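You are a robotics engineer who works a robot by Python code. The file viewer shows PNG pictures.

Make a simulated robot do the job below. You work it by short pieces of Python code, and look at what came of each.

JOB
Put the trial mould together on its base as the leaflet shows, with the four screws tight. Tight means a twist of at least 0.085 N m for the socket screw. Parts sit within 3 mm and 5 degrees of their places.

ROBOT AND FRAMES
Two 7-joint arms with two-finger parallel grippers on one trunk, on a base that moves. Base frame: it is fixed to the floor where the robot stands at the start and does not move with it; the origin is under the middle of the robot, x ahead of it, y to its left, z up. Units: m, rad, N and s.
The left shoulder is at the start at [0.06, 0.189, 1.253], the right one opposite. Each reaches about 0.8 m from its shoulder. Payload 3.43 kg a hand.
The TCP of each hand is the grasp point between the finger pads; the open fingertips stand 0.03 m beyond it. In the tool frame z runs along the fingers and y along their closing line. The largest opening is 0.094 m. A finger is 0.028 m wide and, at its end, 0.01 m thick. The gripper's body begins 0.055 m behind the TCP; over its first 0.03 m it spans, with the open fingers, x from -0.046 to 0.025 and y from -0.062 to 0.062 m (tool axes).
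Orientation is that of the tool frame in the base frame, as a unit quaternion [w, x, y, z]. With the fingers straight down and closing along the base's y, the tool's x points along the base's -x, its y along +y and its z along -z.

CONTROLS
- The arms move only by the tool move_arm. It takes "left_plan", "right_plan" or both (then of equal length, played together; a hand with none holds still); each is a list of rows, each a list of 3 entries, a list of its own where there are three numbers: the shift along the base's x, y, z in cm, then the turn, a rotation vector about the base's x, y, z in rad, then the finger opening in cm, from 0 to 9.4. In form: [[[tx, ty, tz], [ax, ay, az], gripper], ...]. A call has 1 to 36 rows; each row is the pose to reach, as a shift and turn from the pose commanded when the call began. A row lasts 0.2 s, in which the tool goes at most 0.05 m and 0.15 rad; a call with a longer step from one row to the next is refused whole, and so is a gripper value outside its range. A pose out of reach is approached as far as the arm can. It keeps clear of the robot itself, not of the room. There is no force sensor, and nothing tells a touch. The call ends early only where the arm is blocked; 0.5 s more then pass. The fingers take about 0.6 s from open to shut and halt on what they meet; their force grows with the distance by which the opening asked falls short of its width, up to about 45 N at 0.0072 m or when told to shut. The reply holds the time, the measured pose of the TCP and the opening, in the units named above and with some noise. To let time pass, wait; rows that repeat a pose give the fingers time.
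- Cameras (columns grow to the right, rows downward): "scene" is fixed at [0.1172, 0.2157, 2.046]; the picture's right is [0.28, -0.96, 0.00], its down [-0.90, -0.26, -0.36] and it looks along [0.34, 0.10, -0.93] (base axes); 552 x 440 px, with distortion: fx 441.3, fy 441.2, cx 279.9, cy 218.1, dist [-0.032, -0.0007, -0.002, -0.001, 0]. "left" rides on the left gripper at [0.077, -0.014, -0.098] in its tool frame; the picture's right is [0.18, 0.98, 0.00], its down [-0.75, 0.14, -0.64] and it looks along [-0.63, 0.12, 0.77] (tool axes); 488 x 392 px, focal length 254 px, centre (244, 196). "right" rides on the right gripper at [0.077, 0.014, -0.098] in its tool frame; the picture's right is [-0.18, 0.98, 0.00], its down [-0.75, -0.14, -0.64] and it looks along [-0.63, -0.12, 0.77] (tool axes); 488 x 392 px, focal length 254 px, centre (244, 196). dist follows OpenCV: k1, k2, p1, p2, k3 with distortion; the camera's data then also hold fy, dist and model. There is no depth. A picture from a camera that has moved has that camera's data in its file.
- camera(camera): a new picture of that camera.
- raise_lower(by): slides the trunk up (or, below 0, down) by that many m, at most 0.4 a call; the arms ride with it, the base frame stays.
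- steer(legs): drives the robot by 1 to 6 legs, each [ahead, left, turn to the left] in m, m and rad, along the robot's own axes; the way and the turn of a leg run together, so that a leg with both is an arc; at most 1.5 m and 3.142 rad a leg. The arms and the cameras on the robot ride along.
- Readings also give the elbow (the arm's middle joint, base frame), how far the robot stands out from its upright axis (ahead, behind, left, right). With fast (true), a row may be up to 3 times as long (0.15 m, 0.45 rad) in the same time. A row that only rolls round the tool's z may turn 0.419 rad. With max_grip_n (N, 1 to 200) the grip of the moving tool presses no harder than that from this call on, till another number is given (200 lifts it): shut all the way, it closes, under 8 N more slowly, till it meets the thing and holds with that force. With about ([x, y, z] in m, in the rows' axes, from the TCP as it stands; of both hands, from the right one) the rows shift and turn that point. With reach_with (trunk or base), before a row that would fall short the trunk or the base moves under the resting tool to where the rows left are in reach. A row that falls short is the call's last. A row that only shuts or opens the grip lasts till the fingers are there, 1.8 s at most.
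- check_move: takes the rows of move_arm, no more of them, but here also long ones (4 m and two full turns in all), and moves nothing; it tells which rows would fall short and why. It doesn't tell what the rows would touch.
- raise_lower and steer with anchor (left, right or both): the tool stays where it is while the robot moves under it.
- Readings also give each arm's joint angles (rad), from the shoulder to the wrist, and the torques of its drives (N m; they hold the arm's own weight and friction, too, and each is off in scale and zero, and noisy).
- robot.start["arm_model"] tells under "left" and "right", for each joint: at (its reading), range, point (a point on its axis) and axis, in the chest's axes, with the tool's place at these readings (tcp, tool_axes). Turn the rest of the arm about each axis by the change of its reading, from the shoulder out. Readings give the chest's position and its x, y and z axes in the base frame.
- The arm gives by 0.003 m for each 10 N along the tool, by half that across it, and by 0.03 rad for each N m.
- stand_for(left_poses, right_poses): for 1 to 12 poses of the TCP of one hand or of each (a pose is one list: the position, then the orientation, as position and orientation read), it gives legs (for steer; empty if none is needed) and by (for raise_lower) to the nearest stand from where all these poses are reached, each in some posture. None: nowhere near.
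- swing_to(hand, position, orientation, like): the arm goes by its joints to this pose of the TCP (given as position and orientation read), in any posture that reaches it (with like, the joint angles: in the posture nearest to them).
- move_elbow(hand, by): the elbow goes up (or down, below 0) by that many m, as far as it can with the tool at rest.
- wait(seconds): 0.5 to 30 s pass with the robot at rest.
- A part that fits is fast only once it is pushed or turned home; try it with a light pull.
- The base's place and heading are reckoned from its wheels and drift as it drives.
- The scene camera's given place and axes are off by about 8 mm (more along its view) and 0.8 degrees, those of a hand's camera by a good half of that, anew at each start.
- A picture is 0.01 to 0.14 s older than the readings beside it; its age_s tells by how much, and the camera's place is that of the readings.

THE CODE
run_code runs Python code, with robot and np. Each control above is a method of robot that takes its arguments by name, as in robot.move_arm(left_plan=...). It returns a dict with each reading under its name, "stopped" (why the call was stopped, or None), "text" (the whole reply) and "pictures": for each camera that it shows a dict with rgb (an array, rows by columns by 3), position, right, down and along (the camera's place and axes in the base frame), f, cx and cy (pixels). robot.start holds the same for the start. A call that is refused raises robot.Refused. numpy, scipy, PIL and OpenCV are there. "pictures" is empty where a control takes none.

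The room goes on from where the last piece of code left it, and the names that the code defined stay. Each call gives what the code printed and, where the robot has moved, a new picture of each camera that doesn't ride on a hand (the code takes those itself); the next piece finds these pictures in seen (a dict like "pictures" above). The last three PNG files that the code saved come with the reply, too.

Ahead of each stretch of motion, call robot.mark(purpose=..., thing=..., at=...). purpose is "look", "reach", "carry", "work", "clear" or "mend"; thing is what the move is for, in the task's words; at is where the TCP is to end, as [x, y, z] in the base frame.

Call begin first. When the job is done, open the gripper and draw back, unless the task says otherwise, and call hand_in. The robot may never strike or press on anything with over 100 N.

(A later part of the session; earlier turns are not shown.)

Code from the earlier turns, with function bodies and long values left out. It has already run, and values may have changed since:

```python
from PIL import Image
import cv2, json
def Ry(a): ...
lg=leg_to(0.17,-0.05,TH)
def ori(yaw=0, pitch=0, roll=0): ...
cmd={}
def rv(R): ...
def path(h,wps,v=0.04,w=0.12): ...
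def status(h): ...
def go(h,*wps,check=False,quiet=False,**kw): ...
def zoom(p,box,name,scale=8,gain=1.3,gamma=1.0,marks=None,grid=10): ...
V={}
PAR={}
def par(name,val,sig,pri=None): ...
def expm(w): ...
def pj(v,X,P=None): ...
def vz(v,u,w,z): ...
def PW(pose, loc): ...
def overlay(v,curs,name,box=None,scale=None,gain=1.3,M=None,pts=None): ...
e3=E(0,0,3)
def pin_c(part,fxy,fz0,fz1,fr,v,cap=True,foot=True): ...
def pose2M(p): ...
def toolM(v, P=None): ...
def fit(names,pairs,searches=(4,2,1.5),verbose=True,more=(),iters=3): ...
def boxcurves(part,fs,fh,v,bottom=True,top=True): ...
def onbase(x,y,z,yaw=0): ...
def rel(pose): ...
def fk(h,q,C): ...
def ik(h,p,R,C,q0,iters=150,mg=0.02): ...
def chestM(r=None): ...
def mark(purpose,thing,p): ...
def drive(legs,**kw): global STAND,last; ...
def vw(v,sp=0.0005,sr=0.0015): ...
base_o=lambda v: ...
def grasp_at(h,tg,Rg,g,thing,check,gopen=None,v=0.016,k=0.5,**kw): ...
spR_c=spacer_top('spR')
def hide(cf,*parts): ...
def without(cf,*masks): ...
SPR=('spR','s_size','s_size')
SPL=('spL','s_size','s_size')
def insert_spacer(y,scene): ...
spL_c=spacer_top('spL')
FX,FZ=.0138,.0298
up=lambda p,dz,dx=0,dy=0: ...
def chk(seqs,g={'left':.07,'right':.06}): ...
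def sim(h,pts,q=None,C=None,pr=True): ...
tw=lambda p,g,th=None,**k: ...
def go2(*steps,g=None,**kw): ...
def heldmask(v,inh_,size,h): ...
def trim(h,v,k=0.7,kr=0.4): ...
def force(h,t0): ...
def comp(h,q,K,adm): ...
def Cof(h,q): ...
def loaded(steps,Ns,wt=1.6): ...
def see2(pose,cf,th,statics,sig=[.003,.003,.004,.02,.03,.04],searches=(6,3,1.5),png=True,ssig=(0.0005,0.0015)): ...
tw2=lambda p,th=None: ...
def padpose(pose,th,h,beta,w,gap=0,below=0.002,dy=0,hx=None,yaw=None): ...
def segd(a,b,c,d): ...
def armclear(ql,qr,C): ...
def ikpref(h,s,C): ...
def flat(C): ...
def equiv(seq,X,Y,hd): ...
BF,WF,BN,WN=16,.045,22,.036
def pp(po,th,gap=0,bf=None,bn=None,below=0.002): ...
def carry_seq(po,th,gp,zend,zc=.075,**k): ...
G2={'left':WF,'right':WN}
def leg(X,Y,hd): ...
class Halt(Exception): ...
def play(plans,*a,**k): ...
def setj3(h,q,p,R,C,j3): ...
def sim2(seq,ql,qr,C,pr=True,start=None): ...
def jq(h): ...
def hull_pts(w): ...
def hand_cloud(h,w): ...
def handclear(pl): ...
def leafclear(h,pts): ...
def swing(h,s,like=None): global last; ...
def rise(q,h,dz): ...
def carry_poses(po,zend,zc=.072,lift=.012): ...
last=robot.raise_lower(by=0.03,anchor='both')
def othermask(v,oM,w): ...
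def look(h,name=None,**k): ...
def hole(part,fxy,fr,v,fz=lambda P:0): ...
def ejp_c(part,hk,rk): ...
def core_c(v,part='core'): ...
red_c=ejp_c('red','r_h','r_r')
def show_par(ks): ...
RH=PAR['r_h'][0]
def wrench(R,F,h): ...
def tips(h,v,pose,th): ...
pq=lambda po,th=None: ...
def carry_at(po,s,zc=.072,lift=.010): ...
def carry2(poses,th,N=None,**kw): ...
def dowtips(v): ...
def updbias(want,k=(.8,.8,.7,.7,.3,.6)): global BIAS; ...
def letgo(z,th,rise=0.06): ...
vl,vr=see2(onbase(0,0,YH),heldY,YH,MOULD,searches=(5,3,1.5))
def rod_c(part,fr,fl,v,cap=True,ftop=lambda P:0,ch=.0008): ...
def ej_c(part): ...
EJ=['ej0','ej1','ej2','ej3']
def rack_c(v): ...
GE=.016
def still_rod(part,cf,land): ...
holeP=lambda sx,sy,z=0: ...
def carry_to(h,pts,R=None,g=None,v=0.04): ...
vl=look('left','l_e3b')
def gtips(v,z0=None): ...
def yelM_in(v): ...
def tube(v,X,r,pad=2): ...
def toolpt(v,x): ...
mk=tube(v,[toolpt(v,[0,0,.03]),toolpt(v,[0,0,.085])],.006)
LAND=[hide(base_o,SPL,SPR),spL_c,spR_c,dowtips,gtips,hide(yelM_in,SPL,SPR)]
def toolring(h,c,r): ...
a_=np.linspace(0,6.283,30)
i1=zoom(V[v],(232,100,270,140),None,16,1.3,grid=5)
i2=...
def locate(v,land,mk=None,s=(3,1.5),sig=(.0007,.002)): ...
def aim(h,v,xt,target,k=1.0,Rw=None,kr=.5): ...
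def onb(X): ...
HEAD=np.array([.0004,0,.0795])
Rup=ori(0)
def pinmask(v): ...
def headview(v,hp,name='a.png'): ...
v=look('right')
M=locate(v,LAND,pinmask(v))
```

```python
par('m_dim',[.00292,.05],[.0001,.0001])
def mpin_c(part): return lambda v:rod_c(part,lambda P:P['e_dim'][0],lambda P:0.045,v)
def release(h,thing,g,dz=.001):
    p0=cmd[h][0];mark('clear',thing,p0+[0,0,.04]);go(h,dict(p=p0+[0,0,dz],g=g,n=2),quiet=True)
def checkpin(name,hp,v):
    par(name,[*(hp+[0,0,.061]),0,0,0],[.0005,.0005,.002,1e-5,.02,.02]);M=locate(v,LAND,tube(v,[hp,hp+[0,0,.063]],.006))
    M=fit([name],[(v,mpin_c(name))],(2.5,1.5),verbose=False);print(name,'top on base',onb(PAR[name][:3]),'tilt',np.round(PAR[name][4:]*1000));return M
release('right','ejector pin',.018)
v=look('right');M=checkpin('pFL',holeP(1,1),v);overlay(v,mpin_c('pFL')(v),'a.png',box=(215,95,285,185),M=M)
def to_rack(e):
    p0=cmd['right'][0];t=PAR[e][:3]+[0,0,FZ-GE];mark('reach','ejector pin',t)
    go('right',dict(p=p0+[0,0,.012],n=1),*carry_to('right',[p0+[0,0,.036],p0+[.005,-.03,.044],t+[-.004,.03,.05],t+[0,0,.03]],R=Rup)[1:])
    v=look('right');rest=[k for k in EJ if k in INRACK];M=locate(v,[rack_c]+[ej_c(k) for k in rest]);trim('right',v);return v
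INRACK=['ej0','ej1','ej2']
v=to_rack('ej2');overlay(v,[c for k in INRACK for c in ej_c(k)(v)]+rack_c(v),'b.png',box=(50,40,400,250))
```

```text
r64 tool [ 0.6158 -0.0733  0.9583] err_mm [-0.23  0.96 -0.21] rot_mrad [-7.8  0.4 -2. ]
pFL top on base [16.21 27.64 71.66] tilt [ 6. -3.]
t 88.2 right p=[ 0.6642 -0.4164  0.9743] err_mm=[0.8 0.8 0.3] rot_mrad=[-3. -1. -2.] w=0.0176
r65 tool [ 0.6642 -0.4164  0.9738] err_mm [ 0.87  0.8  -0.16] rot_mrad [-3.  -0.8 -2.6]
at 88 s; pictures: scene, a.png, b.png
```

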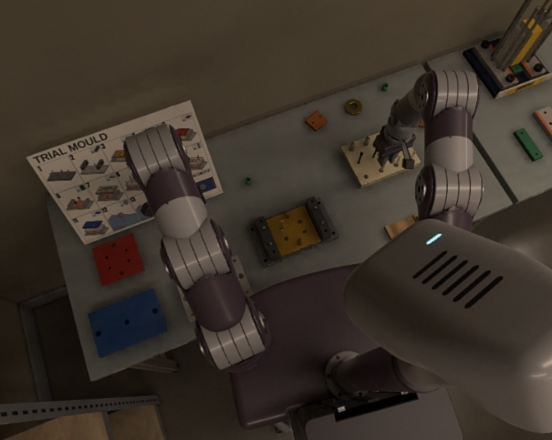

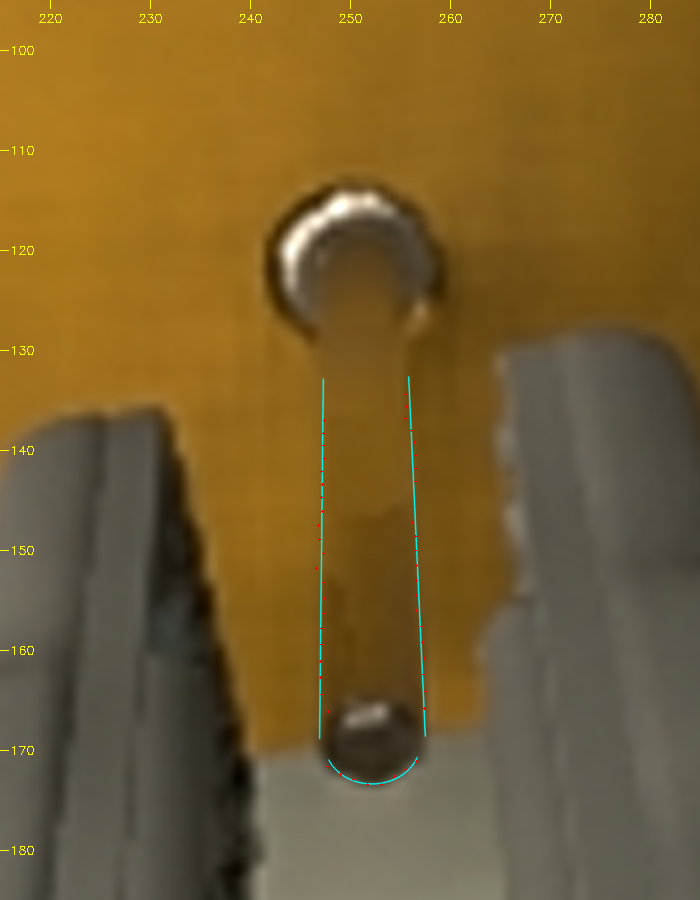

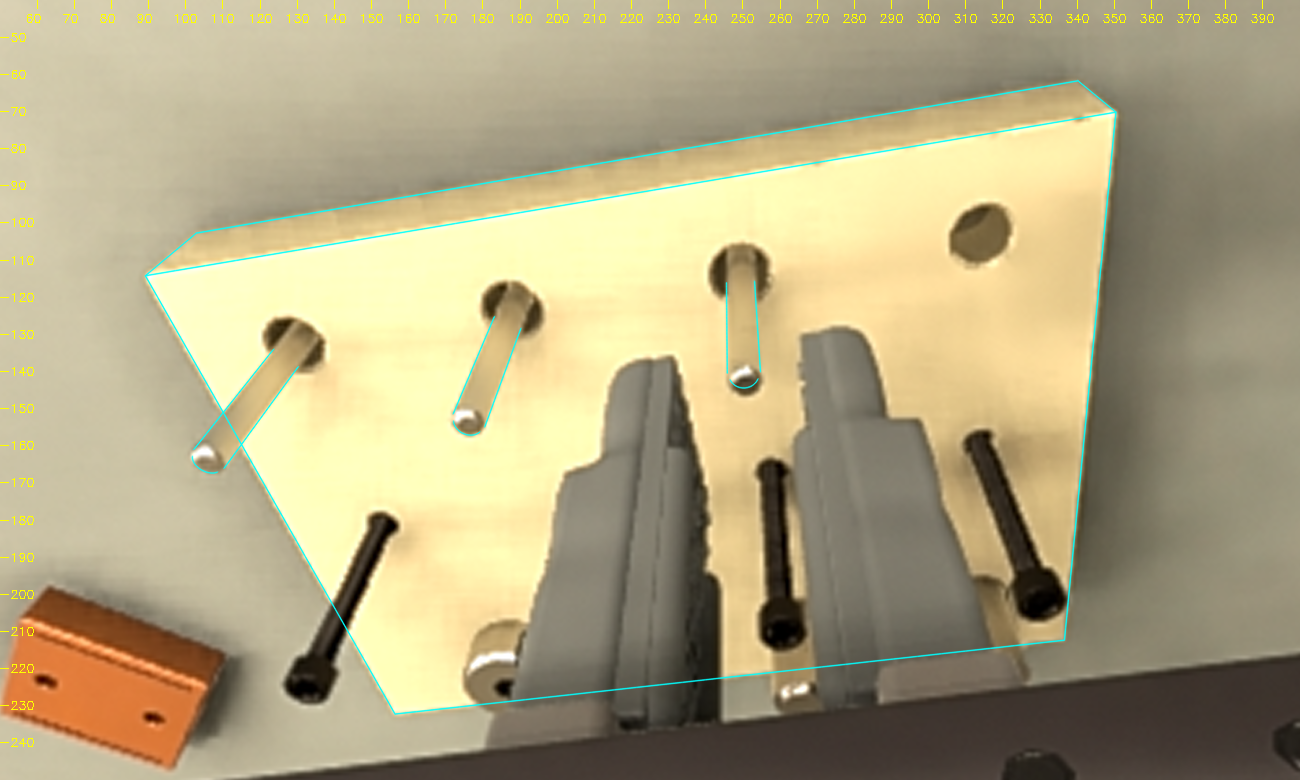

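```python
PINTOP=.9325;PINL=.0662
def pick_pin(e):
    global HEAD
    INRACK.remove(e);tg=np.r_[PAR[e][:2],PINTOP+FZ-GE]
    v=grasp_at('right',tg,Rup,0.0,'ejector pin',still_rod(e,ej_c(e),[rack_c]+[ej_c(k) for k in INRACK]),k=0,max_grip_n=20)
    if not v or not .003<last['right_gripper_width']<.007: raise Halt('grasp')
    locate(v,[rack_c]+[ej_c(k) for k in INRACK]);c=PW(PAR[e],[0,0,-.03])[0];x=np.linalg.inv(toolM(v))@np.r_[c[:2],PINTOP-PINL,1];HEAD=np.array([x[0],0,x[2]]);print('  head in tool',np.round(x[:3]*1000,1))
def bring_pin(sx,sy):
    p0=cmd['right'][0];hp=holeP(sx,sy);t=hp-Rup@HEAD;mark('carry','ejector pin',t)
    go('right',dict(p=p0+[0,0,.01],n=1),dict(p=p0+[0,0,.032],n=1),dict(p=p0+[-.002,.006,.066],n=1),dict(p=p0+[-.01,.04,.082],n=1),dict(p=[t[0]+.004,min(-.19,t[1]-.07),1.025],v=.047),dict(p=t+[0,-.02,.056],v=.04),dict(p=t+[0,-.002,.034],n=1),dict(p=t+[0,0,.012],n=1),dict(p=t+[0,0,.003],n=1))
    v=look('right');locate(v,LAND,pinmask(v));print('head-hole',np.round((toolpt(v,HEAD)-hp)*1000,2));headview(v,hp);return v
pick_pin('ej2');v=bring_pin(1,-1)
```

```text
t 89.0 right p=[ 0.6637 -0.4162  0.9461] err_mm=[ 0.4  1.  -0.2] rot_mrad=[-0.  0. -2.] w=0.0176
r66 tool [ 0.6639 -0.4155  0.9457] err_mm [ 0.58  1.64 -0.64] rot_mrad [-0.8  1.  -2.1]
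  at target err [ 0.6  1.6 -0.6]
  in tool [ 0.8 -1.  15.9] n 41 corr [ 0.3 -0.7  0.5 -0.   0.5  1.5]
t 90.4 right p=[ 0.6636 -0.4162  0.9466] err_mm=[0.3 0.9 0.3] rot_mrad=[-1.  5. -2.] w=0.0046
r67 tool [ 0.6628 -0.4154  0.9456] err_mm [-0.51  1.72 -0.68] rot_mrad [-1.3  5.7 -2.9]
  head in tool [ 0.4 -1.  80.3]
t 94.0 right p=[ 0.6133 -0.1288  0.9672] err_mm=[-1.2 -0.  -0.6] rot_mrad=[-1.  5. -2.] w=0.0046
r68 tool [ 0.6133 -0.1288  0.9674] err_mm [-1.21 -0.   -0.41] rot_mrad [-1.2  5.4 -2.1]
head-hole [-1.45 -0.24  3.44]
at 94 s; pictures: scene, a.png
```

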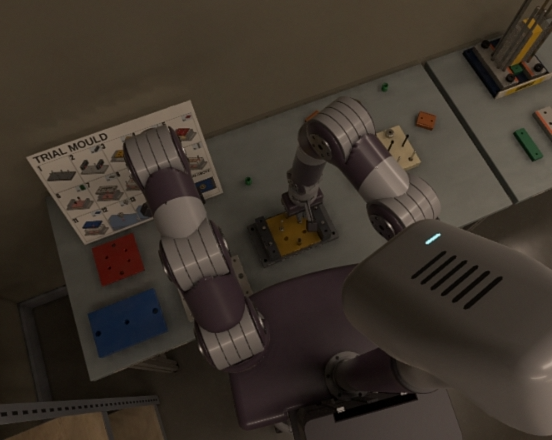

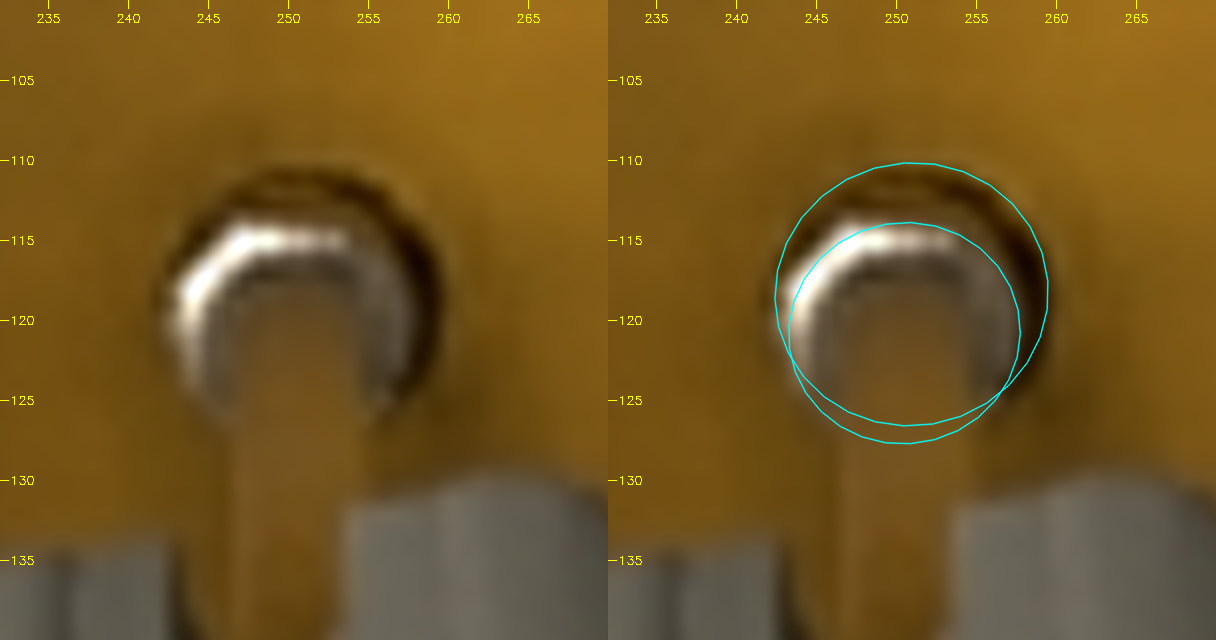

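```python
def seat_pin(v,sx,sy,name):
    hp=holeP(sx,sy);a=aim('right',v,HEAD,hp+[.0001,.0001,.0008],k=.95)
    go('right',dict(**a,n=1),dict(p=a['p']-[0,0,.0066],n=3))
    v=look('right');locate(v,LAND,pinmask(v));d=toolpt(v,HEAD)-hp;print('head-hole',np.round(d*1000,2));headview(v,hp,'b.png')
    if d[2]>-.0025: raise Halt('pin not in')
    release('right','ejector pin',.018);v=look('right');M=checkpin(name,hp,v);overlay(v,mpin_c(name)(v),'c.png',box=(215,95,285,185),M=M,scale=6)
seat_pin(v,1,-1,'pFR')
v=to_rack('ej1');pick_pin('ej1');v=bring_pin(-1,1)
```

```text
t 95.2 right p=[ 0.6146 -0.1285  0.9621] err_mm=[-1.5 -0.1  3.5] rot_mrad=[-1.  5. -2.] w=0.0046
r69 tool [ 0.6142 -0.1285  0.9613] err_mm [-1.82 -0.03  2.7 ] rot_mrad [-1.2  4.5 -2.4]
head-hole [ 0.2   0.11 -3.18]
r70 tool [ 0.6154 -0.128   0.9602] err_mm [-0.63  0.46  0.57] rot_mrad [-1.4  5.  -2.2]
pFR top on base [ 16.06 -27.49  71.88] tilt [-2. 10.]
t 99.8 right p=[ 0.6622 -0.467   0.9784] err_mm=[-0.4 -0.1  1.6] rot_mrad=[-1.  5. -2.] w=0.0178
r71 tool [ 0.6612 -0.4659  0.9773] err_mm [-1.36  1.    0.46] rot_mrad [-1.5  4.8 -1.9]
t 100.7 right p=[ 0.6612 -0.4667  0.945 ] err_mm=[-1.3  0.2 -1.3] rot_mrad=[ 2.  6. -2.] w=0.0178
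r72 tool [ 0.6617 -0.466   0.945 ] err_mm [-0.86  0.9  -1.34] rot_mrad [ 0.4  5.3 -2.7]
  at target err [-0.9  0.9 -1.3]
  in tool [ 0.5 -0.5 12.3] n 50 corr [ 1.4 -0.2  0.3 -2.   0.1 -0.1]
t 102.1 right p=[ 0.6625 -0.4679  0.945 ] err_mm=[-0.1 -1.  -1.3] rot_mrad=[-1.  5. -2.] w=0.0046
r73 tool [ 0.6622 -0.4673  0.9448] err_mm [-0.37 -0.42 -1.5 ] rot_mrad [-1.5  4.2 -2.5]
  head in tool [ 0.   0.2 79.1]
t 106.4 right p=[ 0.5829 -0.0721  0.9677] err_mm=[-0.1  1.3  1.1] rot_mrad=[-1.  5. -2.] w=0.0046
r74 tool [ 0.5825 -0.0716  0.9681] err_mm [-0.47  1.79  1.49] rot_mrad [-1.1  4.4 -1. ]
head-hole [-0.55  0.54  4.35]
at 106 s; pictures: scene, b.png, c.png, a.png
```

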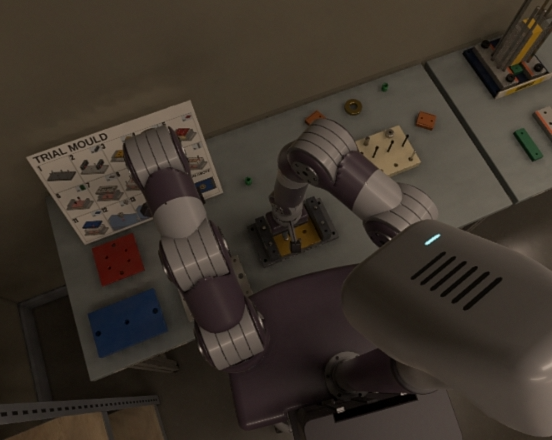

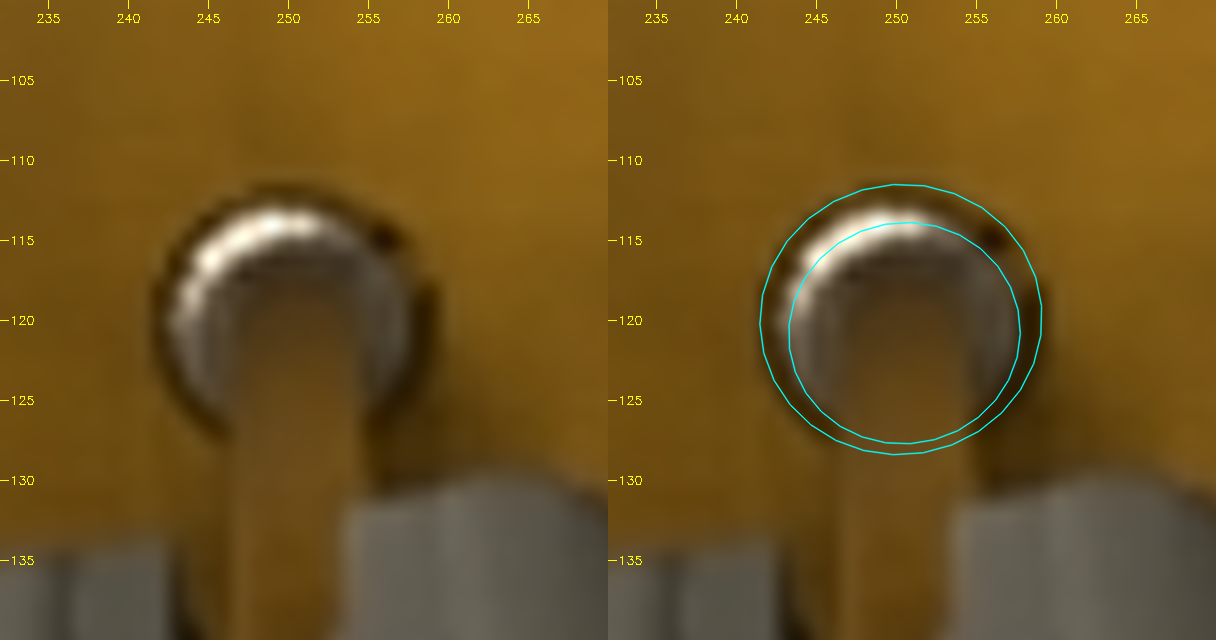

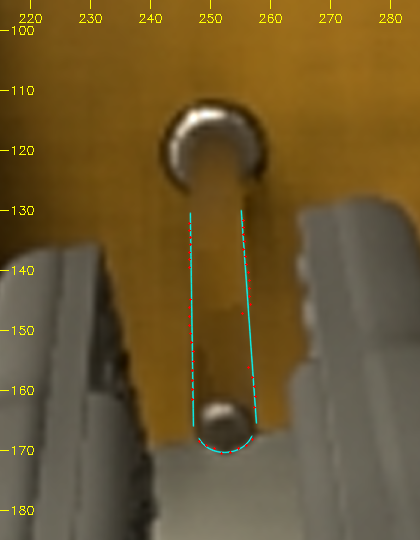

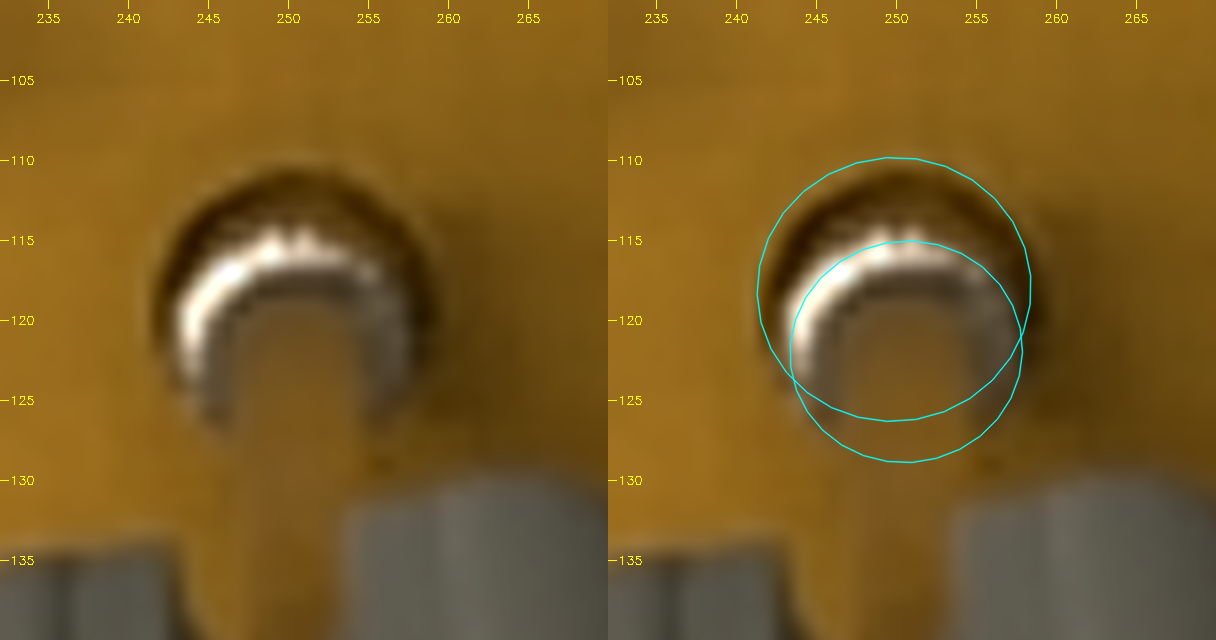

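```python
seat_pin(v,-1,1,'pNL')
v=to_rack('ej0');pick_pin('ej0');v=bring_pin(-1,-1)
```

```text
t 107.4 right p=[ 0.5833 -0.0732  0.9585] err_mm=[-0.3  0.6  2.1] rot_mrad=[-1.  5. -2.] w=0.0047
r75 tool [ 0.583  -0.0731  0.9586] err_mm [-0.62  0.68  2.14] rot_mrad [-1.8  5.9 -3.8]
head-hole [ 0.75 -0.11 -3.97]
r76 tool [ 0.5825 -0.0737  0.9568] err_mm [-1.13  0.09 -0.63] rot_mrad [-7.1 -1.1 -2.4]
pNL top on base [-15.95  27.24  71.8 ] tilt [3. 1.]
t 111.9 right p=[ 0.6603 -0.5183  0.9781] err_mm=[-1.4 -1.4  1. ] rot_mrad=[-1. -2. -2.] w=0.0178
r77 tool [ 0.6597 -0.518   0.9775] err_mm [-2.06 -1.08  0.4 ] rot_mrad [-0.4 -0.8 -2.2]
t 112.8 right p=[ 0.6609 -0.5172  0.945 ] err_mm=[-0.8 -0.2 -1.3] rot_mrad=[ 1. -0. -2.] w=0.0178
r78 tool [ 0.6604 -0.5166  0.9447] err_mm [-1.35  0.32 -1.61] rot_mrad [ 1.3 -0.2 -1.9]
  at target err [-1.4  0.3 -1.6]
  in tool [-0.8  0.4 11.7] n 47 corr [ 0.5 -0.6  0.3 -0.9 -0.  -0.8]
t 114.9 right p=[ 0.6603 -0.5177  0.9444] err_mm=[-1.5 -0.7 -1.9] rot_mrad=[ 2.  6. -2.] w=0.0047
r79 tool [ 0.6602 -0.5164  0.9443] err_mm [-1.57  0.52 -1.98] rot_mrad [ 2.2  5.7 -2.3]
  head in tool [-0.8 -0.6 79.1]
t 119.2 right p=[ 0.5824 -0.1267  0.966 ] err_mm=[ 1.   1.6 -0.6] rot_mrad=[-2.  3. -2.] w=0.0047
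r80 tool [ 0.5832 -0.1269  0.9654] err_mm [ 1.85  1.38 -1.14] rot_mrad [-1.2  1.7 -2.3]
head-hole [1.26 0.36 2.39]
at 119 s; pictures: scene, b.png, c.png, a.png
```

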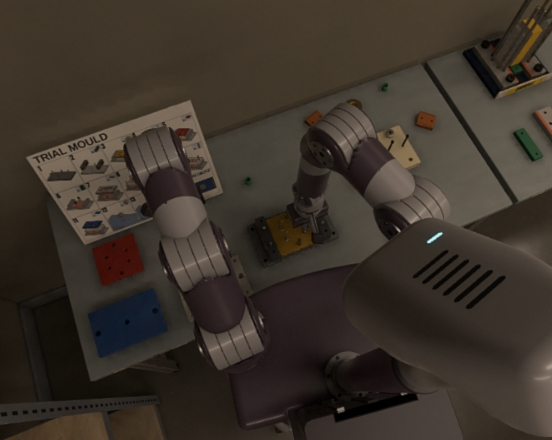

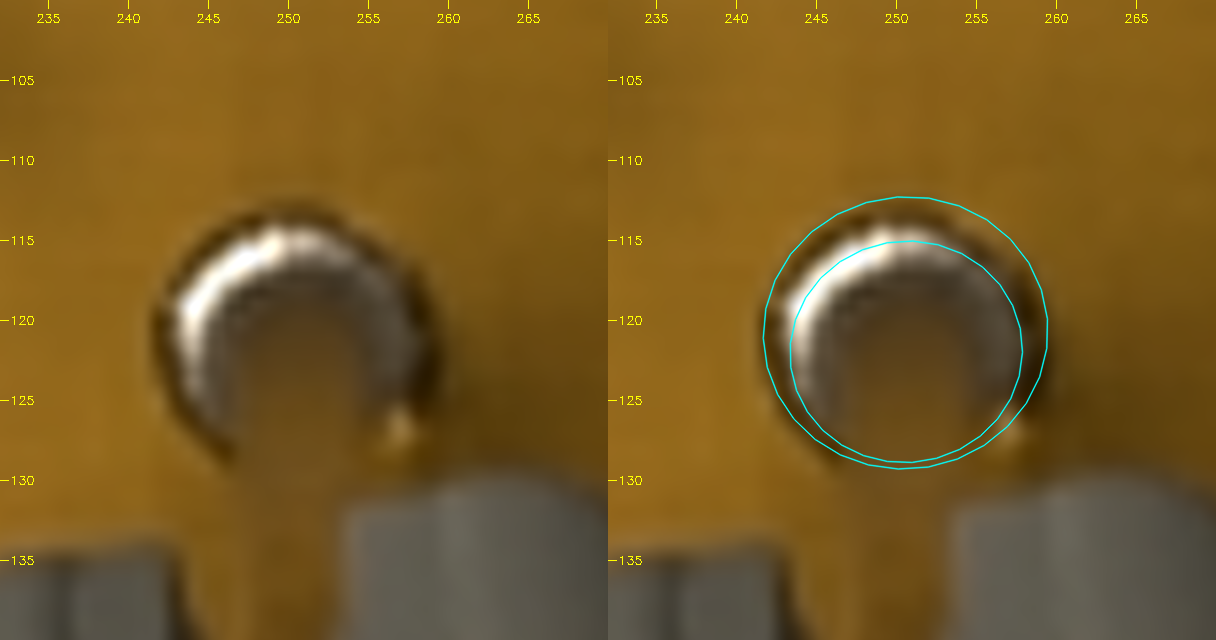

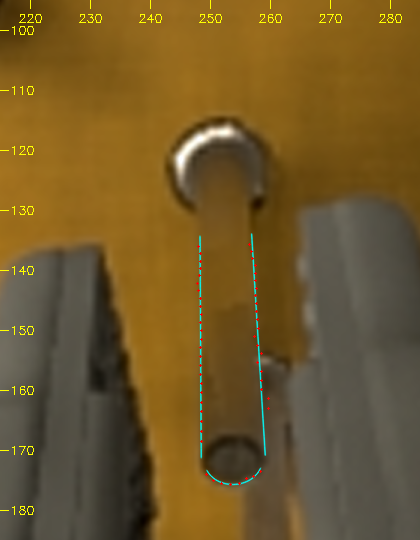

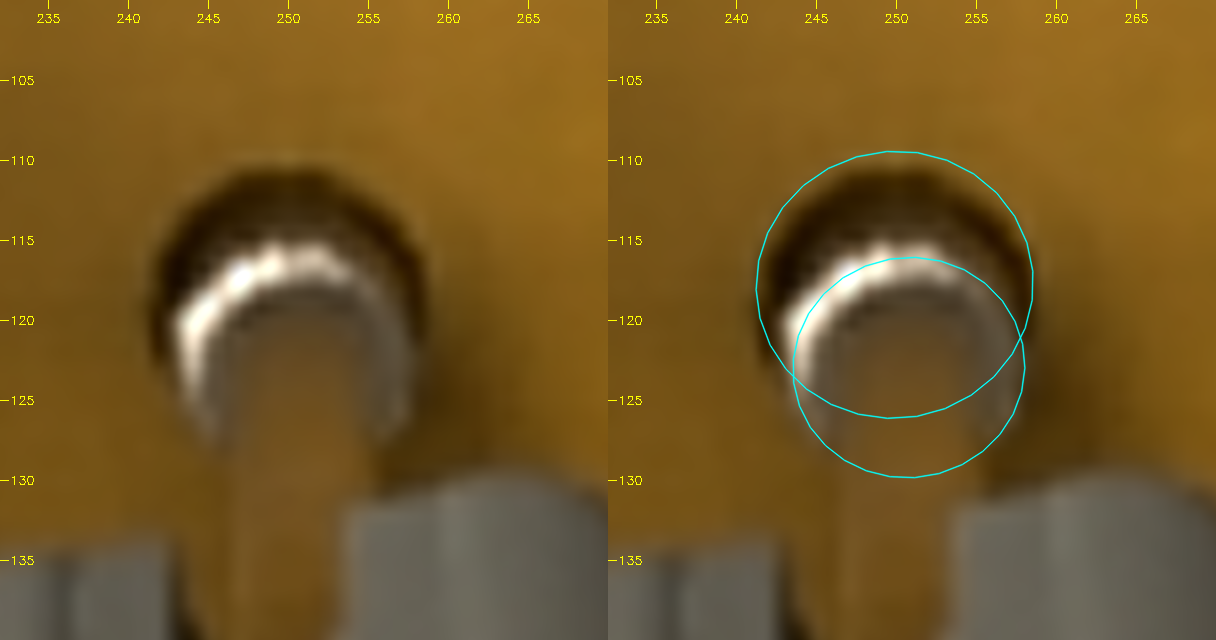

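```python
seat_pin(v,-1,-1,'pNR')
p0=cmd['right'][0]
go('right',dict(p=p0+[0,0,.012],n=1),dict(p=p0+[0,0,.036],n=1),dict(p=p0+[-.01,.02,.048],n=1))
v=look('right','r_pins');PN=['pFL','pFR','pNL','pNR'];locate(v,LAND)
overlay(v,[c for k in PN for c in mpin_c(k)(v)],'a.png',box=(100,0,400,240))
print(jq('right'),jq('left'),chestM()[:3,3])
for x,y_ in[(1210,148),(1265,150),(1155,160)]: print('wheel',vz('r_sp2a',*e3(x,y_),.12)-[.171,-.045,0])
print('base rim',vz('r_sp2a',*e3(1335,240),.25)-[.171,-.045,0],vz('r_sp2a',*e3(1200,175),.25)-[.171,-.045,0],'leg',vz('S0',525/3,1105/3,0))
```

```text
t 120.4 right p=[ 0.5811 -0.1276  0.9603] err_mm=[0.9 0.9 1.9] rot_mrad=[-0.  0. -2.] w=0.0047
r81 tool [ 0.5814 -0.1271  0.9601] err_mm [1.17 1.44 1.72] rot_mrad [-0.1  0.1 -2.1]
head-hole [-0.01  0.16 -3.5 ]
r82 tool [ 0.5806 -0.127   0.9579] err_mm [ 0.38  1.52 -1.54] rot_mrad [-1.2  1.5 -2.6]
pNR top on base [-16.09 -27.69  71.89] tilt [ 2. 10.]
t 122.6 right p=[ 0.5719 -0.1075  1.0059] err_mm=[ 1.6  1.1 -1.4] rot_mrad=[-2.  1. -2.] w=0.0174
r_pins tool [ 0.571  -0.1067  1.0057] err_mm [ 0.75  1.83 -1.72] rot_mrad [-1.6  0.9 -2.1]
[-0.585  0.621  0.387  2.012 -0.01   0.12   0.424] [ 0.173  0.775  0.368  1.642 -0.007  0.621 -1.583] [ 0.2579 -0.0362  1.2909]
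wheel [-0.1325 -0.2111  0.12  ]
wheel [-0.1931 -0.1969  0.12  ]
wheel [-0.0741 -0.2107  0.12  ]
base rim [-0.2107 -0.1331  0.25  ] [-0.062  -0.2248  0.25  ] leg [0.4872 0.4997 0.    ]
at 123 s; pictures: scene, b.png, c.png, a.png
```

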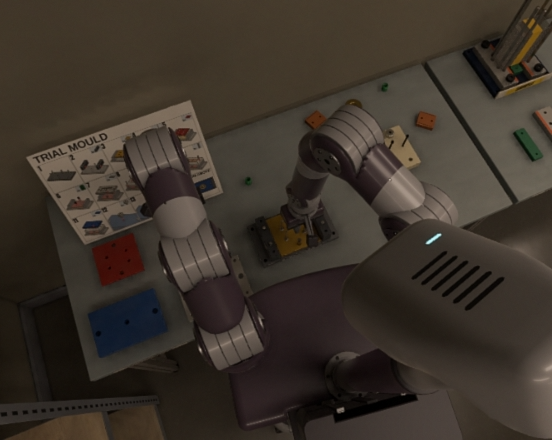

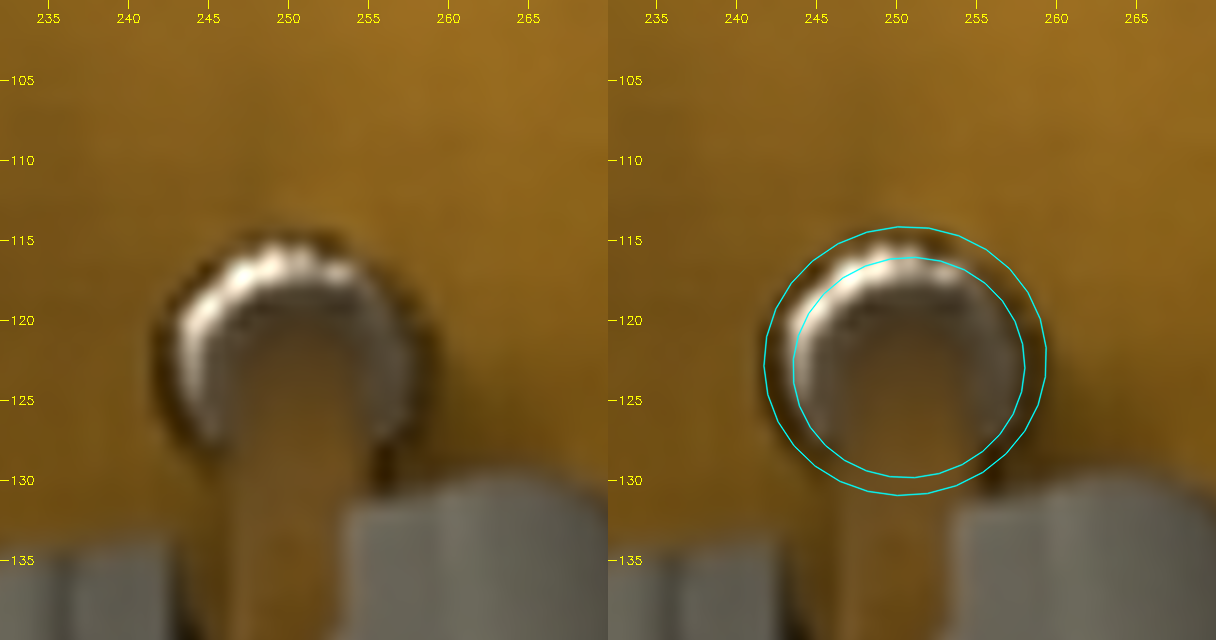

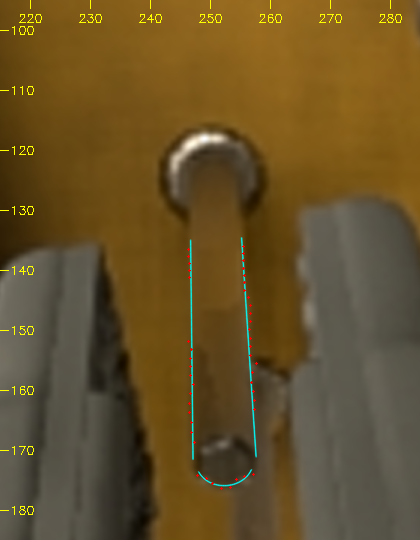

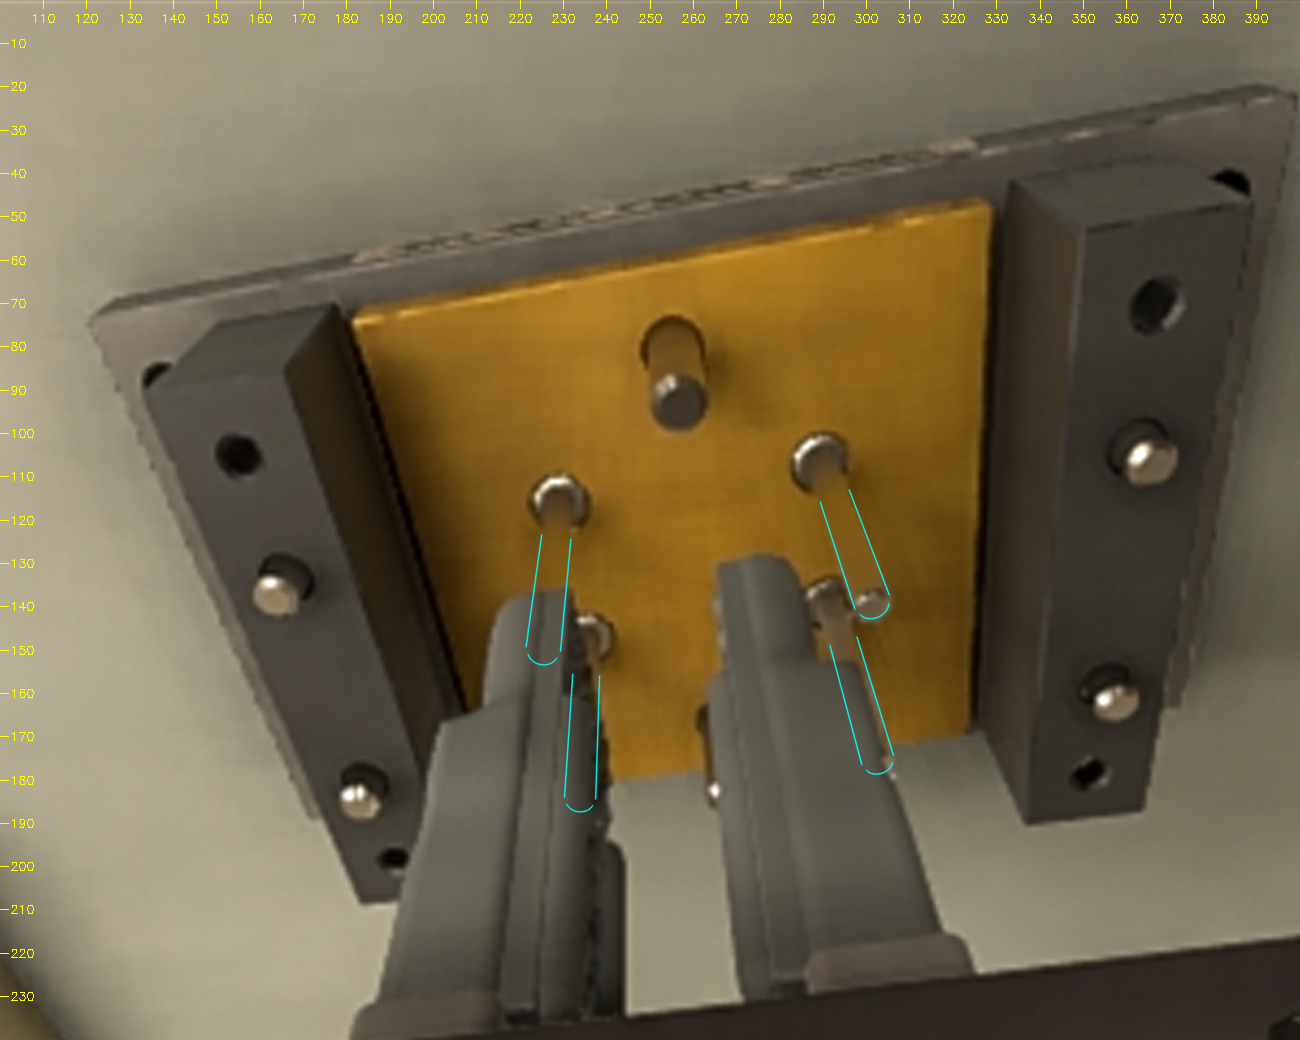

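```python
red=np.array([*PAR['red'],0,0]);DR=np.array([.002,.2]);yv=up(red,0,-DR[0],-DR[1])
hovL=pp(up(yv,.03),RH,{'left':-.008,'right':.02});hovL['right']['p']=hovL['right']['p']+[0,-.015,-.003]
midR=dict(p=np.array([.585,.02,1.0]),R=Ry(-.17)@ori(42))
stp=[({'left':dict(p=cmd['left'][0]+[.02,.01,-.01],R=cmd['left'][1]),'right':midR},6),({'left':hovL['left'],'right':dict(p=hovL['right']['p']+[-.015,-.03,.012],R=Ry(-.34)@ori(82))},6),(hovL,2)]
C=chestM()
def red_at(s):
    a=up(yv,.012);b=onbase(0,0,.089);q=a*(1-s)+b*s;k=np.clip((.165-q[1])/(.165-.045),0,1);k=k*k*(3-2*k)*.5+k*.5;q[2]=a[2]+(b[2]-a[2])*k;return q
seq=[s for s,n in stp]+[pp(yv,RH,.003),pp(yv,RH,-.005)]+[pp(red_at(s),RH,-.005) for s in np.linspace(0,1,11)]+[pp(onbase(0,0,z),RH,-.005) for z in(.07,.045,.02)]
for j3 in(None,.9,1.2):
    b=jq('right') if j3 is None else setj3('right',jq('right'),*cmd['right'],C,j3);print(j3,'elbow',fk('right',b,C)[2][3][2],sim2(seq,jq('left'),b,C,j3 is None))
pl_={h:path(h,[dict(**s[h],n=n,g=G2[h]) for s,n in stp]) for h in cmd};print(handclear(pl_));chk(seq,G2)
```

```text
[ 0.2   0.85  0.34  1.55 -0.02  0.67 -1.6 ] [-0.93  0.67  0.46  1.72 -0.62  0.2   0.62] 0.161 0.0
[ 0.25  1.11  0.26  1.29 -0.04  0.76 -1.63] [-1.1   1.08  0.28  1.3  -0.8   0.38  0.23] 0.104 0.0
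[ 0.25  1.11  0.26  1.29 -0.04  0.76 -1.63] [-1.12  1.23  0.18  1.15 -0.76  0.46  0.07] 0.104 0.0
[ 0.25  1.23  0.24  1.17 -0.04  0.78 -1.63] [-1.11  1.41  0.09  0.98 -0.66  0.52 -0.06] 0.111 0.0
[ 0.25  1.2   0.26  1.21 -0.04  0.75 -1.63] [-1.1   1.43  0.08  0.95 -0.64  0.53 -0.1 ] 0.123 0.0
[ 0.25  1.17  0.26  1.24 -0.04  0.76 -1.63] [-1.1   1.39  0.08  0.99 -0.64  0.54 -0.1 ] 0.118 0.0
[ 0.19  1.11  0.29  1.3  -0.02  0.72 -1.59] [-1.08  1.25  0.19  1.15 -0.79  0.44  0.06] 0.111 0.0
[ 0.13  1.03  0.31  1.38  0.01  0.69 -1.55] [-1.07  1.09  0.3   1.28 -0.95  0.37  0.21] 0.105 0.0
[ 0.06  0.95  0.32  1.46  0.04  0.69 -1.51] [-1.05  0.92  0.42  1.39 -1.1   0.33  0.36] 0.103 0.0
[-0.01  0.88  0.33  1.52  0.07  0.68 -1.47] [-1.03  0.76  0.55  1.47 -1.24  0.31  0.49] 0.104 0.0
[-0.08  0.85  0.34  1.55  0.1   0.68 -1.42] [-1.    0.61  0.71  1.51 -1.39  0.29  0.62] 0.109 0.0
[-0.15  0.84  0.34  1.56  0.13  0.66 -1.38] [-0.97  0.47  0.89  1.5  -1.54  0.28  0.75] 0.117 0.0
[-0.22  0.84  0.35  1.57  0.17  0.66 -1.34] [-0.93  0.33  1.07  1.49 -1.67  0.27  0.85] 0.127 0.0
[-0.29  0.84  0.34  1.56  0.2   0.66 -1.29] [-0.89  0.18  1.24  1.48 -1.79  0.26  0.92] 0.138 0.0
[-0.37  0.85  0.34  1.55  0.22  0.66 -1.24] [-0.84  0.03  1.4   1.48 -1.89  0.25  0.98] 0.15 0.0
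[-0.44  0.86  0.33  1.53  0.25  0.67 -1.19] [-0.78 -0.12  1.55  1.5  -2.    0.24  1.02] 0.162 0.0
[-0.44  0.91  0.34  1.5   0.26  0.64 -1.2 ] [-0.78 -0.09  1.63  1.39 -2.03  0.25  1.06] 0.168 0.0
[-0.44  0.98  0.34  1.45  0.27  0.61 -1.22] [-0.78  0.04  1.64  1.32 -2.21  0.28  1.25] 0.161 0.0
[-0.44  1.05  0.35  1.4   0.28  0.59 -1.23] [-0.78  0.17  1.64  1.24 -2.34  0.31  1.38] 0.157 0.0
None elbow 1.4756902445766047 0.10304150924216496
0.9 elbow 1.4649163346411747 0.11596563165183721
1.2 elbow 1.4523439633225226 0.12643296370468937
[163. 150. 138. 123. 109. 100.  90.  79.  73.  67.  58.  47.  34.  27.]
every row is in reach
at 123 s; pictures: scene
```

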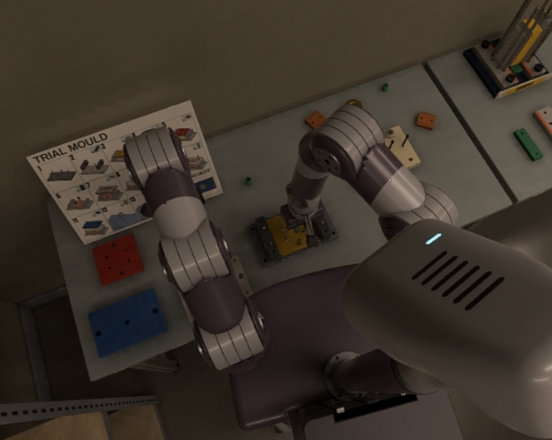

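```python
DR=np.array([.003,.23]);yv=up(red,0,-DR[0],-DR[1])
hovL=pp(up(yv,.028),RH,{'left':-.008,'right':.02});hovL['right']['p']=hovL['right']['p']+[0,-.015,-.003]
mark('reach','red plate',pp(red,RH)['left']['p'])
last=robot.move_elbow(hand='right',by=-0.024);print(last['stopped'],jq('right'),status('right'))
stp=[({'left':dict(p=cmd['left'][0]+[.02,0,-.01],R=cmd['left'][1]),'right':midR},6),({'left':hovL['left'],'right':dict(p=hovL['right']['p']+[-.015,-.02,.012],R=Ry(-.34)@ori(82))},6),(hovL,2)]
pl_={h:path(h,[dict(**s[h],n=n,g=G2[h]) for s,n in stp]) for h in cmd};mn=sim2([s for s,n in stp],jq('left'),jq('right'),chestM(),False);print(mn,handclear(pl_).min(),leafclear('left',pl_['left']).min())
if mn<.12: raise Halt('clear')
play(pl_);print(jq('left'),jq('right'),armclear(jq('left'),jq('right'),chestM()))
C=flat(chestM());STA=(C[0,3],C[1,3],np.degrees(np.arctan2(C[1,0],C[0,0])));print(STA)
lg=leg(STA[0]+DR[0],STA[1]+DR[1],STA[2]);print(lg)
drive([lg])
vl=look('left','l_r1');vr=look('right','r_r1')
overlay(vl,red_c(vl),'a.png',box=(0,0,488,280));overlay(vr,red_c(vr),'b.png',box=(0,0,488,280))
```

```text
None [-0.585  0.579  0.435  1.986 -0.005  0.141  0.419] right p=[ 0.5715 -0.1075  1.0059] err_mm=[ 1.2  1.1 -1.4] rot_mrad=[-2.  3. -2.] w=0.0174
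0.10335702938565529 27.0 37.0
Traceback (most recent call last):
  File "code78", line 8, in <module>
    if mn<.12: raise Halt('clear')
               ^^^^^^^^^^^^^^^^^^^
Halt: clear
at 124 s; pictures: scene
```

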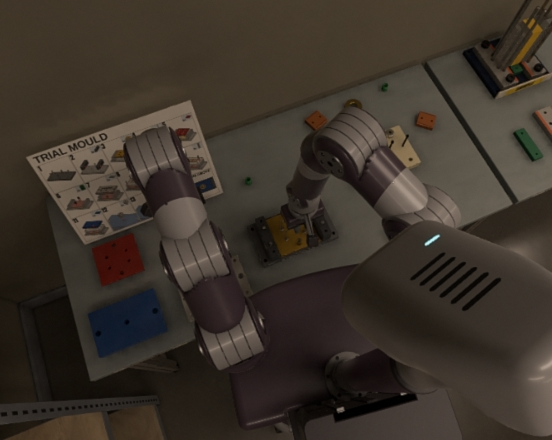

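```python
half=[(stp[0][0],6),({'left':dict(p=hovL['left']['p']+[-.01,.03,.02],R=hovL['left']['R']),'right':dict(p=np.array([.62,.06,.955]),R=Ry(-.33)@ori(75))},5)]
pl_={h:path(h,[dict(**s[h],n=n,g=G2[h]) for s,n in half]) for h in cmd};mn=sim2([s for s,n in half],jq('left'),jq('right'),chestM(),True);print(handclear(pl_).min(),leafclear('left',pl_['left']).min())
lo=min((hand_cloud('right',WN)@R.T+p)[(lambda X:(X[:,1]<0.0)&(X[:,0]>.53)&(X[:,0]<.67))(hand_cloud('right',WN)@R.T+p)][:,2].min(initial=2) for p,R,g in pl_['right']);print('lowest point over the mould',lo)
if mn<.12 or lo<.955: raise Halt('clear')
play(pl_);print(jq('right'))
last=robot.move_elbow(hand='right',by=-0.04);print(last['stopped'],jq('right'),status('right'))
rest=[({'left':hovL['left'],'right':dict(p=hovL['right']['p']+[-.008,-.015,.008],R=Ry(-.36)@ori(85))},3),(hovL,2)]
print(sim2([s for s,n in rest]+[pp(yv,RH,-.005)]+[pp(red_at(s),RH,-.005) for s in np.linspace(0,1,6)],jq('left'),jq('right'),chestM()))
```

```text
[ 0.17  0.86  0.28  1.59 -0.01  0.67 -1.58] [-0.93  0.65  0.48  1.71 -0.58  0.21  0.59] 0.158 0.0
[ 0.25  1.04  0.24  1.41 -0.04  0.74 -1.63] [-1.    0.77  0.64  1.38 -1.11  0.27  0.58] 0.146 0.0
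89.0 55.0
lowest point over the mould 0.9642723867562808
t 127.0 left p=[0.7393 0.1772 0.9558] err_mm=[-0.1  0.7 -1.1] rot_mrad=[ 2.  1. -2.] w=0.0448
t 127.0 right p=[0.6205 0.0625 0.9548] err_mm=[ 0.5  2.5 -0.2] rot_mrad=[ 3.  2. -2.] w=0.0358
[-0.998  0.754  0.672  1.361 -1.105  0.269  0.581]
None [-0.998  0.728  0.712  1.332 -1.054  0.276  0.529] right p=[0.621  0.0627 0.9551] err_mm=[1.  2.7 0.1] rot_mrad=[ 3.  2. -2.] w=0.0358
[ 0.19  1.11  0.2   1.36 -0.01  0.74 -1.59] [-1.07  0.99  0.45  1.24 -0.89  0.36  0.24] 0.106 0.0
[ 0.19  1.11  0.2   1.36 -0.01  0.74 -1.59] [-1.09  1.07  0.39  1.17 -0.87  0.4   0.16] 0.105 0.0
[ 0.19  1.2   0.2   1.29 -0.01  0.73 -1.59] [-1.07  1.26  0.27  1.03 -0.75  0.45  0.  ] 0.109 0.0
[ 0.19  1.15  0.2   1.33 -0.01  0.75 -1.59] [-1.07  1.2   0.27  1.08 -0.74  0.45 -0.01] 0.108 0.0
[ 0.07  1.    0.23  1.48  0.03  0.71 -1.52] [-1.04  0.9   0.49  1.31 -0.99  0.35  0.23] 0.103 0.0
[-0.05  0.89  0.25  1.58  0.09  0.7  -1.44] [-1.    0.61  0.72  1.44 -1.22  0.3   0.44] 0.104 0.0
[-0.18  0.87  0.26  1.61  0.14  0.67 -1.36] [-0.95  0.35  1.04  1.45 -1.47  0.27  0.65] 0.117 0.0
[-0.31  0.86  0.26  1.62  0.2   0.66 -1.28] [-0.88  0.08  1.34  1.45 -1.66  0.25  0.78] 0.137 0.0
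[-0.44  0.88  0.25  1.59  0.25  0.66 -1.19] [-0.78 -0.2   1.6   1.48 -1.83  0.23  0.85] 0.159 0.0
0.10269581612119749
at 128 s; pictures: scene
```

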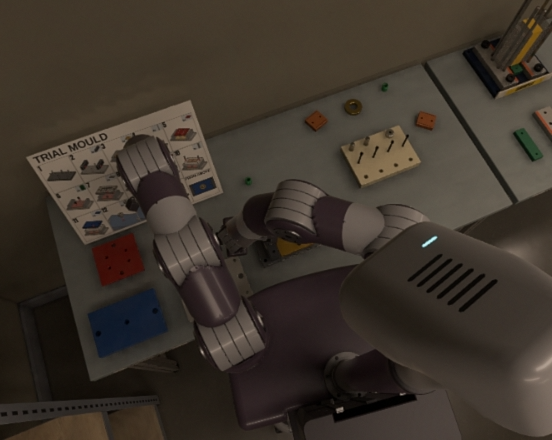

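```python
C=chestM();F0=flat(C);res=[]
for hd in(-15,-22,-30,-38):
  for X in(.22,.25):
    for Y in(.16,.22,.28):
        sq=equiv([pp(up(red,.028),RH,{'left':-.005,'right':.015}),pp(red,RH,-.005),pp(up(red,.04),RH,-.005),pp(up(red,.083),RH,-.005)],X,Y,hd)
        q={h:jq(h) for h in cmd};cur={h:cmd[h] for h in cmd};row=[];em=0
        for s in sq:
            for i in range(1,7):
                for h in s:
                    p0,R0=cur[h];q[h],e=ik(h,p0+(s[h]['p']-p0)*i/6,expm(rv(s[h]['R']@R0.T)*i/6)@R0,C,q[h]);em=max(em,e)
            cur={h:(s[h]['p'],s[h]['R']) for h in s};row.append((armclear(q['left'],q['right'],C),q['left'][5],q['right'][5],q['right'][1],q['right'][0]))
        row=np.array(row);print(hd,X,Y,'clear',np.round(row[:,0],3),'Lj6max %.2f Rj6 %.2f Rj2max %.2f Rj1 %.2f err %.4f'%(row[:,1].max(),row[:,2].min(),row[:,3].max(),row[1,4],em))
```

```text
-15 0.22 0.16 clear [0.113 0.142 0.12  0.103] Lj6max 0.92 Rj6 0.65 Rj2max 1.67 Rj1 -1.11 err 0.0000
-15 0.22 0.22 clear [0.104 0.118 0.108 0.101] Lj6max 0.91 Rj6 0.44 Rj2max 1.38 Rj1 -1.03 err 0.0000
-15 0.22 0.28 clear [0.107 0.113 0.109 0.107] Lj6max 0.93 Rj6 0.31 Rj2max 1.21 Rj1 -0.94 err 0.0000
-15 0.25 0.16 clear [0.109 0.133 0.114 0.097] Lj6max 0.81 Rj6 0.58 Rj2max 1.50 Rj1 -1.15 err 0.0000
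-15 0.25 0.22 clear [0.104 0.119 0.107 0.099] Lj6max 0.81 Rj6 0.41 Rj2max 1.27 Rj1 -1.08 err 0.0000
-15 0.25 0.28 clear [0.111 0.117 0.111 0.107] Lj6max 0.82 Rj6 0.30 Rj2max 1.09 Rj1 -0.99 err 0.0000
-22 0.22 0.16 clear [0.13  0.167 0.142 0.113] Lj6max 0.85 Rj6 0.73 Rj2max 1.81 Rj1 -1.20 err 0.0060
-22 0.22 0.22 clear [0.111 0.132 0.116 0.103] Lj6max 0.84 Rj6 0.49 Rj2max 1.47 Rj1 -1.12 err 0.0000
-22 0.22 0.28 clear [0.113 0.124 0.115 0.109] Lj6max 0.85 Rj6 0.33 Rj2max 1.30 Rj1 -1.03 err 0.0000
-22 0.25 0.16 clear [0.123 0.152 0.126 0.104] Lj6max 0.76 Rj6 0.63 Rj2max 1.62 Rj1 -1.24 err 0.0000
-22 0.25 0.22 clear [0.11  0.128 0.112 0.099] Lj6max 0.74 Rj6 0.43 Rj2max 1.35 Rj1 -1.16 err 0.0000
-22 0.25 0.28 clear [0.114 0.125 0.115 0.108] Lj6max 0.76 Rj6 0.31 Rj2max 1.18 Rj1 -1.07 err 0.0000
-30 0.22 0.16 clear [0.176 0.171 0.157 0.142] Lj6max 0.80 Rj6 0.78 Rj2max 1.84 Rj1 -1.30 err 0.0214
-30 0.22 0.22 clear [0.123 0.15  0.126 0.106] Lj6max 0.78 Rj6 0.54 Rj2max 1.59 Rj1 -1.22 err 0.0000
-30 0.22 0.28 clear [0.117 0.134 0.119 0.108] Lj6max 0.78 Rj6 0.37 Rj2max 1.39 Rj1 -1.13 err 0.0000
-30 0.25 0.16 clear [0.143 0.174 0.147 0.117] Lj6max 0.70 Rj6 0.69 Rj2max 1.89 Rj1 -1.34 err 0.0012
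-30 0.25 0.22 clear [0.121 0.141 0.12  0.101] Lj6max 0.68 Rj6 0.47 Rj2max 1.44 Rj1 -1.26 err 0.0000
-30 0.25 0.28 clear [0.117 0.131 0.116 0.104] Lj6max 0.69 Rj6 0.32 Rj2max 1.28 Rj1 -1.17 err 0.0000
-38 0.22 0.16 clear [0.179 0.188 0.173 0.153] Lj6max 0.75 Rj6 0.81 Rj2max 1.84 Rj1 -1.40 err 0.0372
-38 0.22 0.22 clear [0.139 0.173 0.144 0.117] Lj6max 0.73 Rj6 0.60 Rj2max 1.78 Rj1 -1.32 err 0.0000
-38 0.22 0.28 clear [0.124 0.145 0.125 0.108] Lj6max 0.72 Rj6 0.40 Rj2max 1.49 Rj1 -1.23 err 0.0000
-38 0.25 0.16 clear [0.167 0.183 0.175 0.141] Lj6max 0.66 Rj6 0.77 Rj2max 1.82 Rj1 -1.44 err 0.0128
-38 0.25 0.22 clear [0.134 0.158 0.133 0.109] Lj6max 0.64 Rj6 0.50 Rj2max 1.54 Rj1 -1.36 err 0.0000
-38 0.25 0.28 clear [0.124 0.14  0.121 0.104] Lj6max 0.63 Rj6 0.34 Rj2max 1.36 Rj1 -1.26 err 0.0000
at 128 s; pictures: none, as the robot has not moved
```

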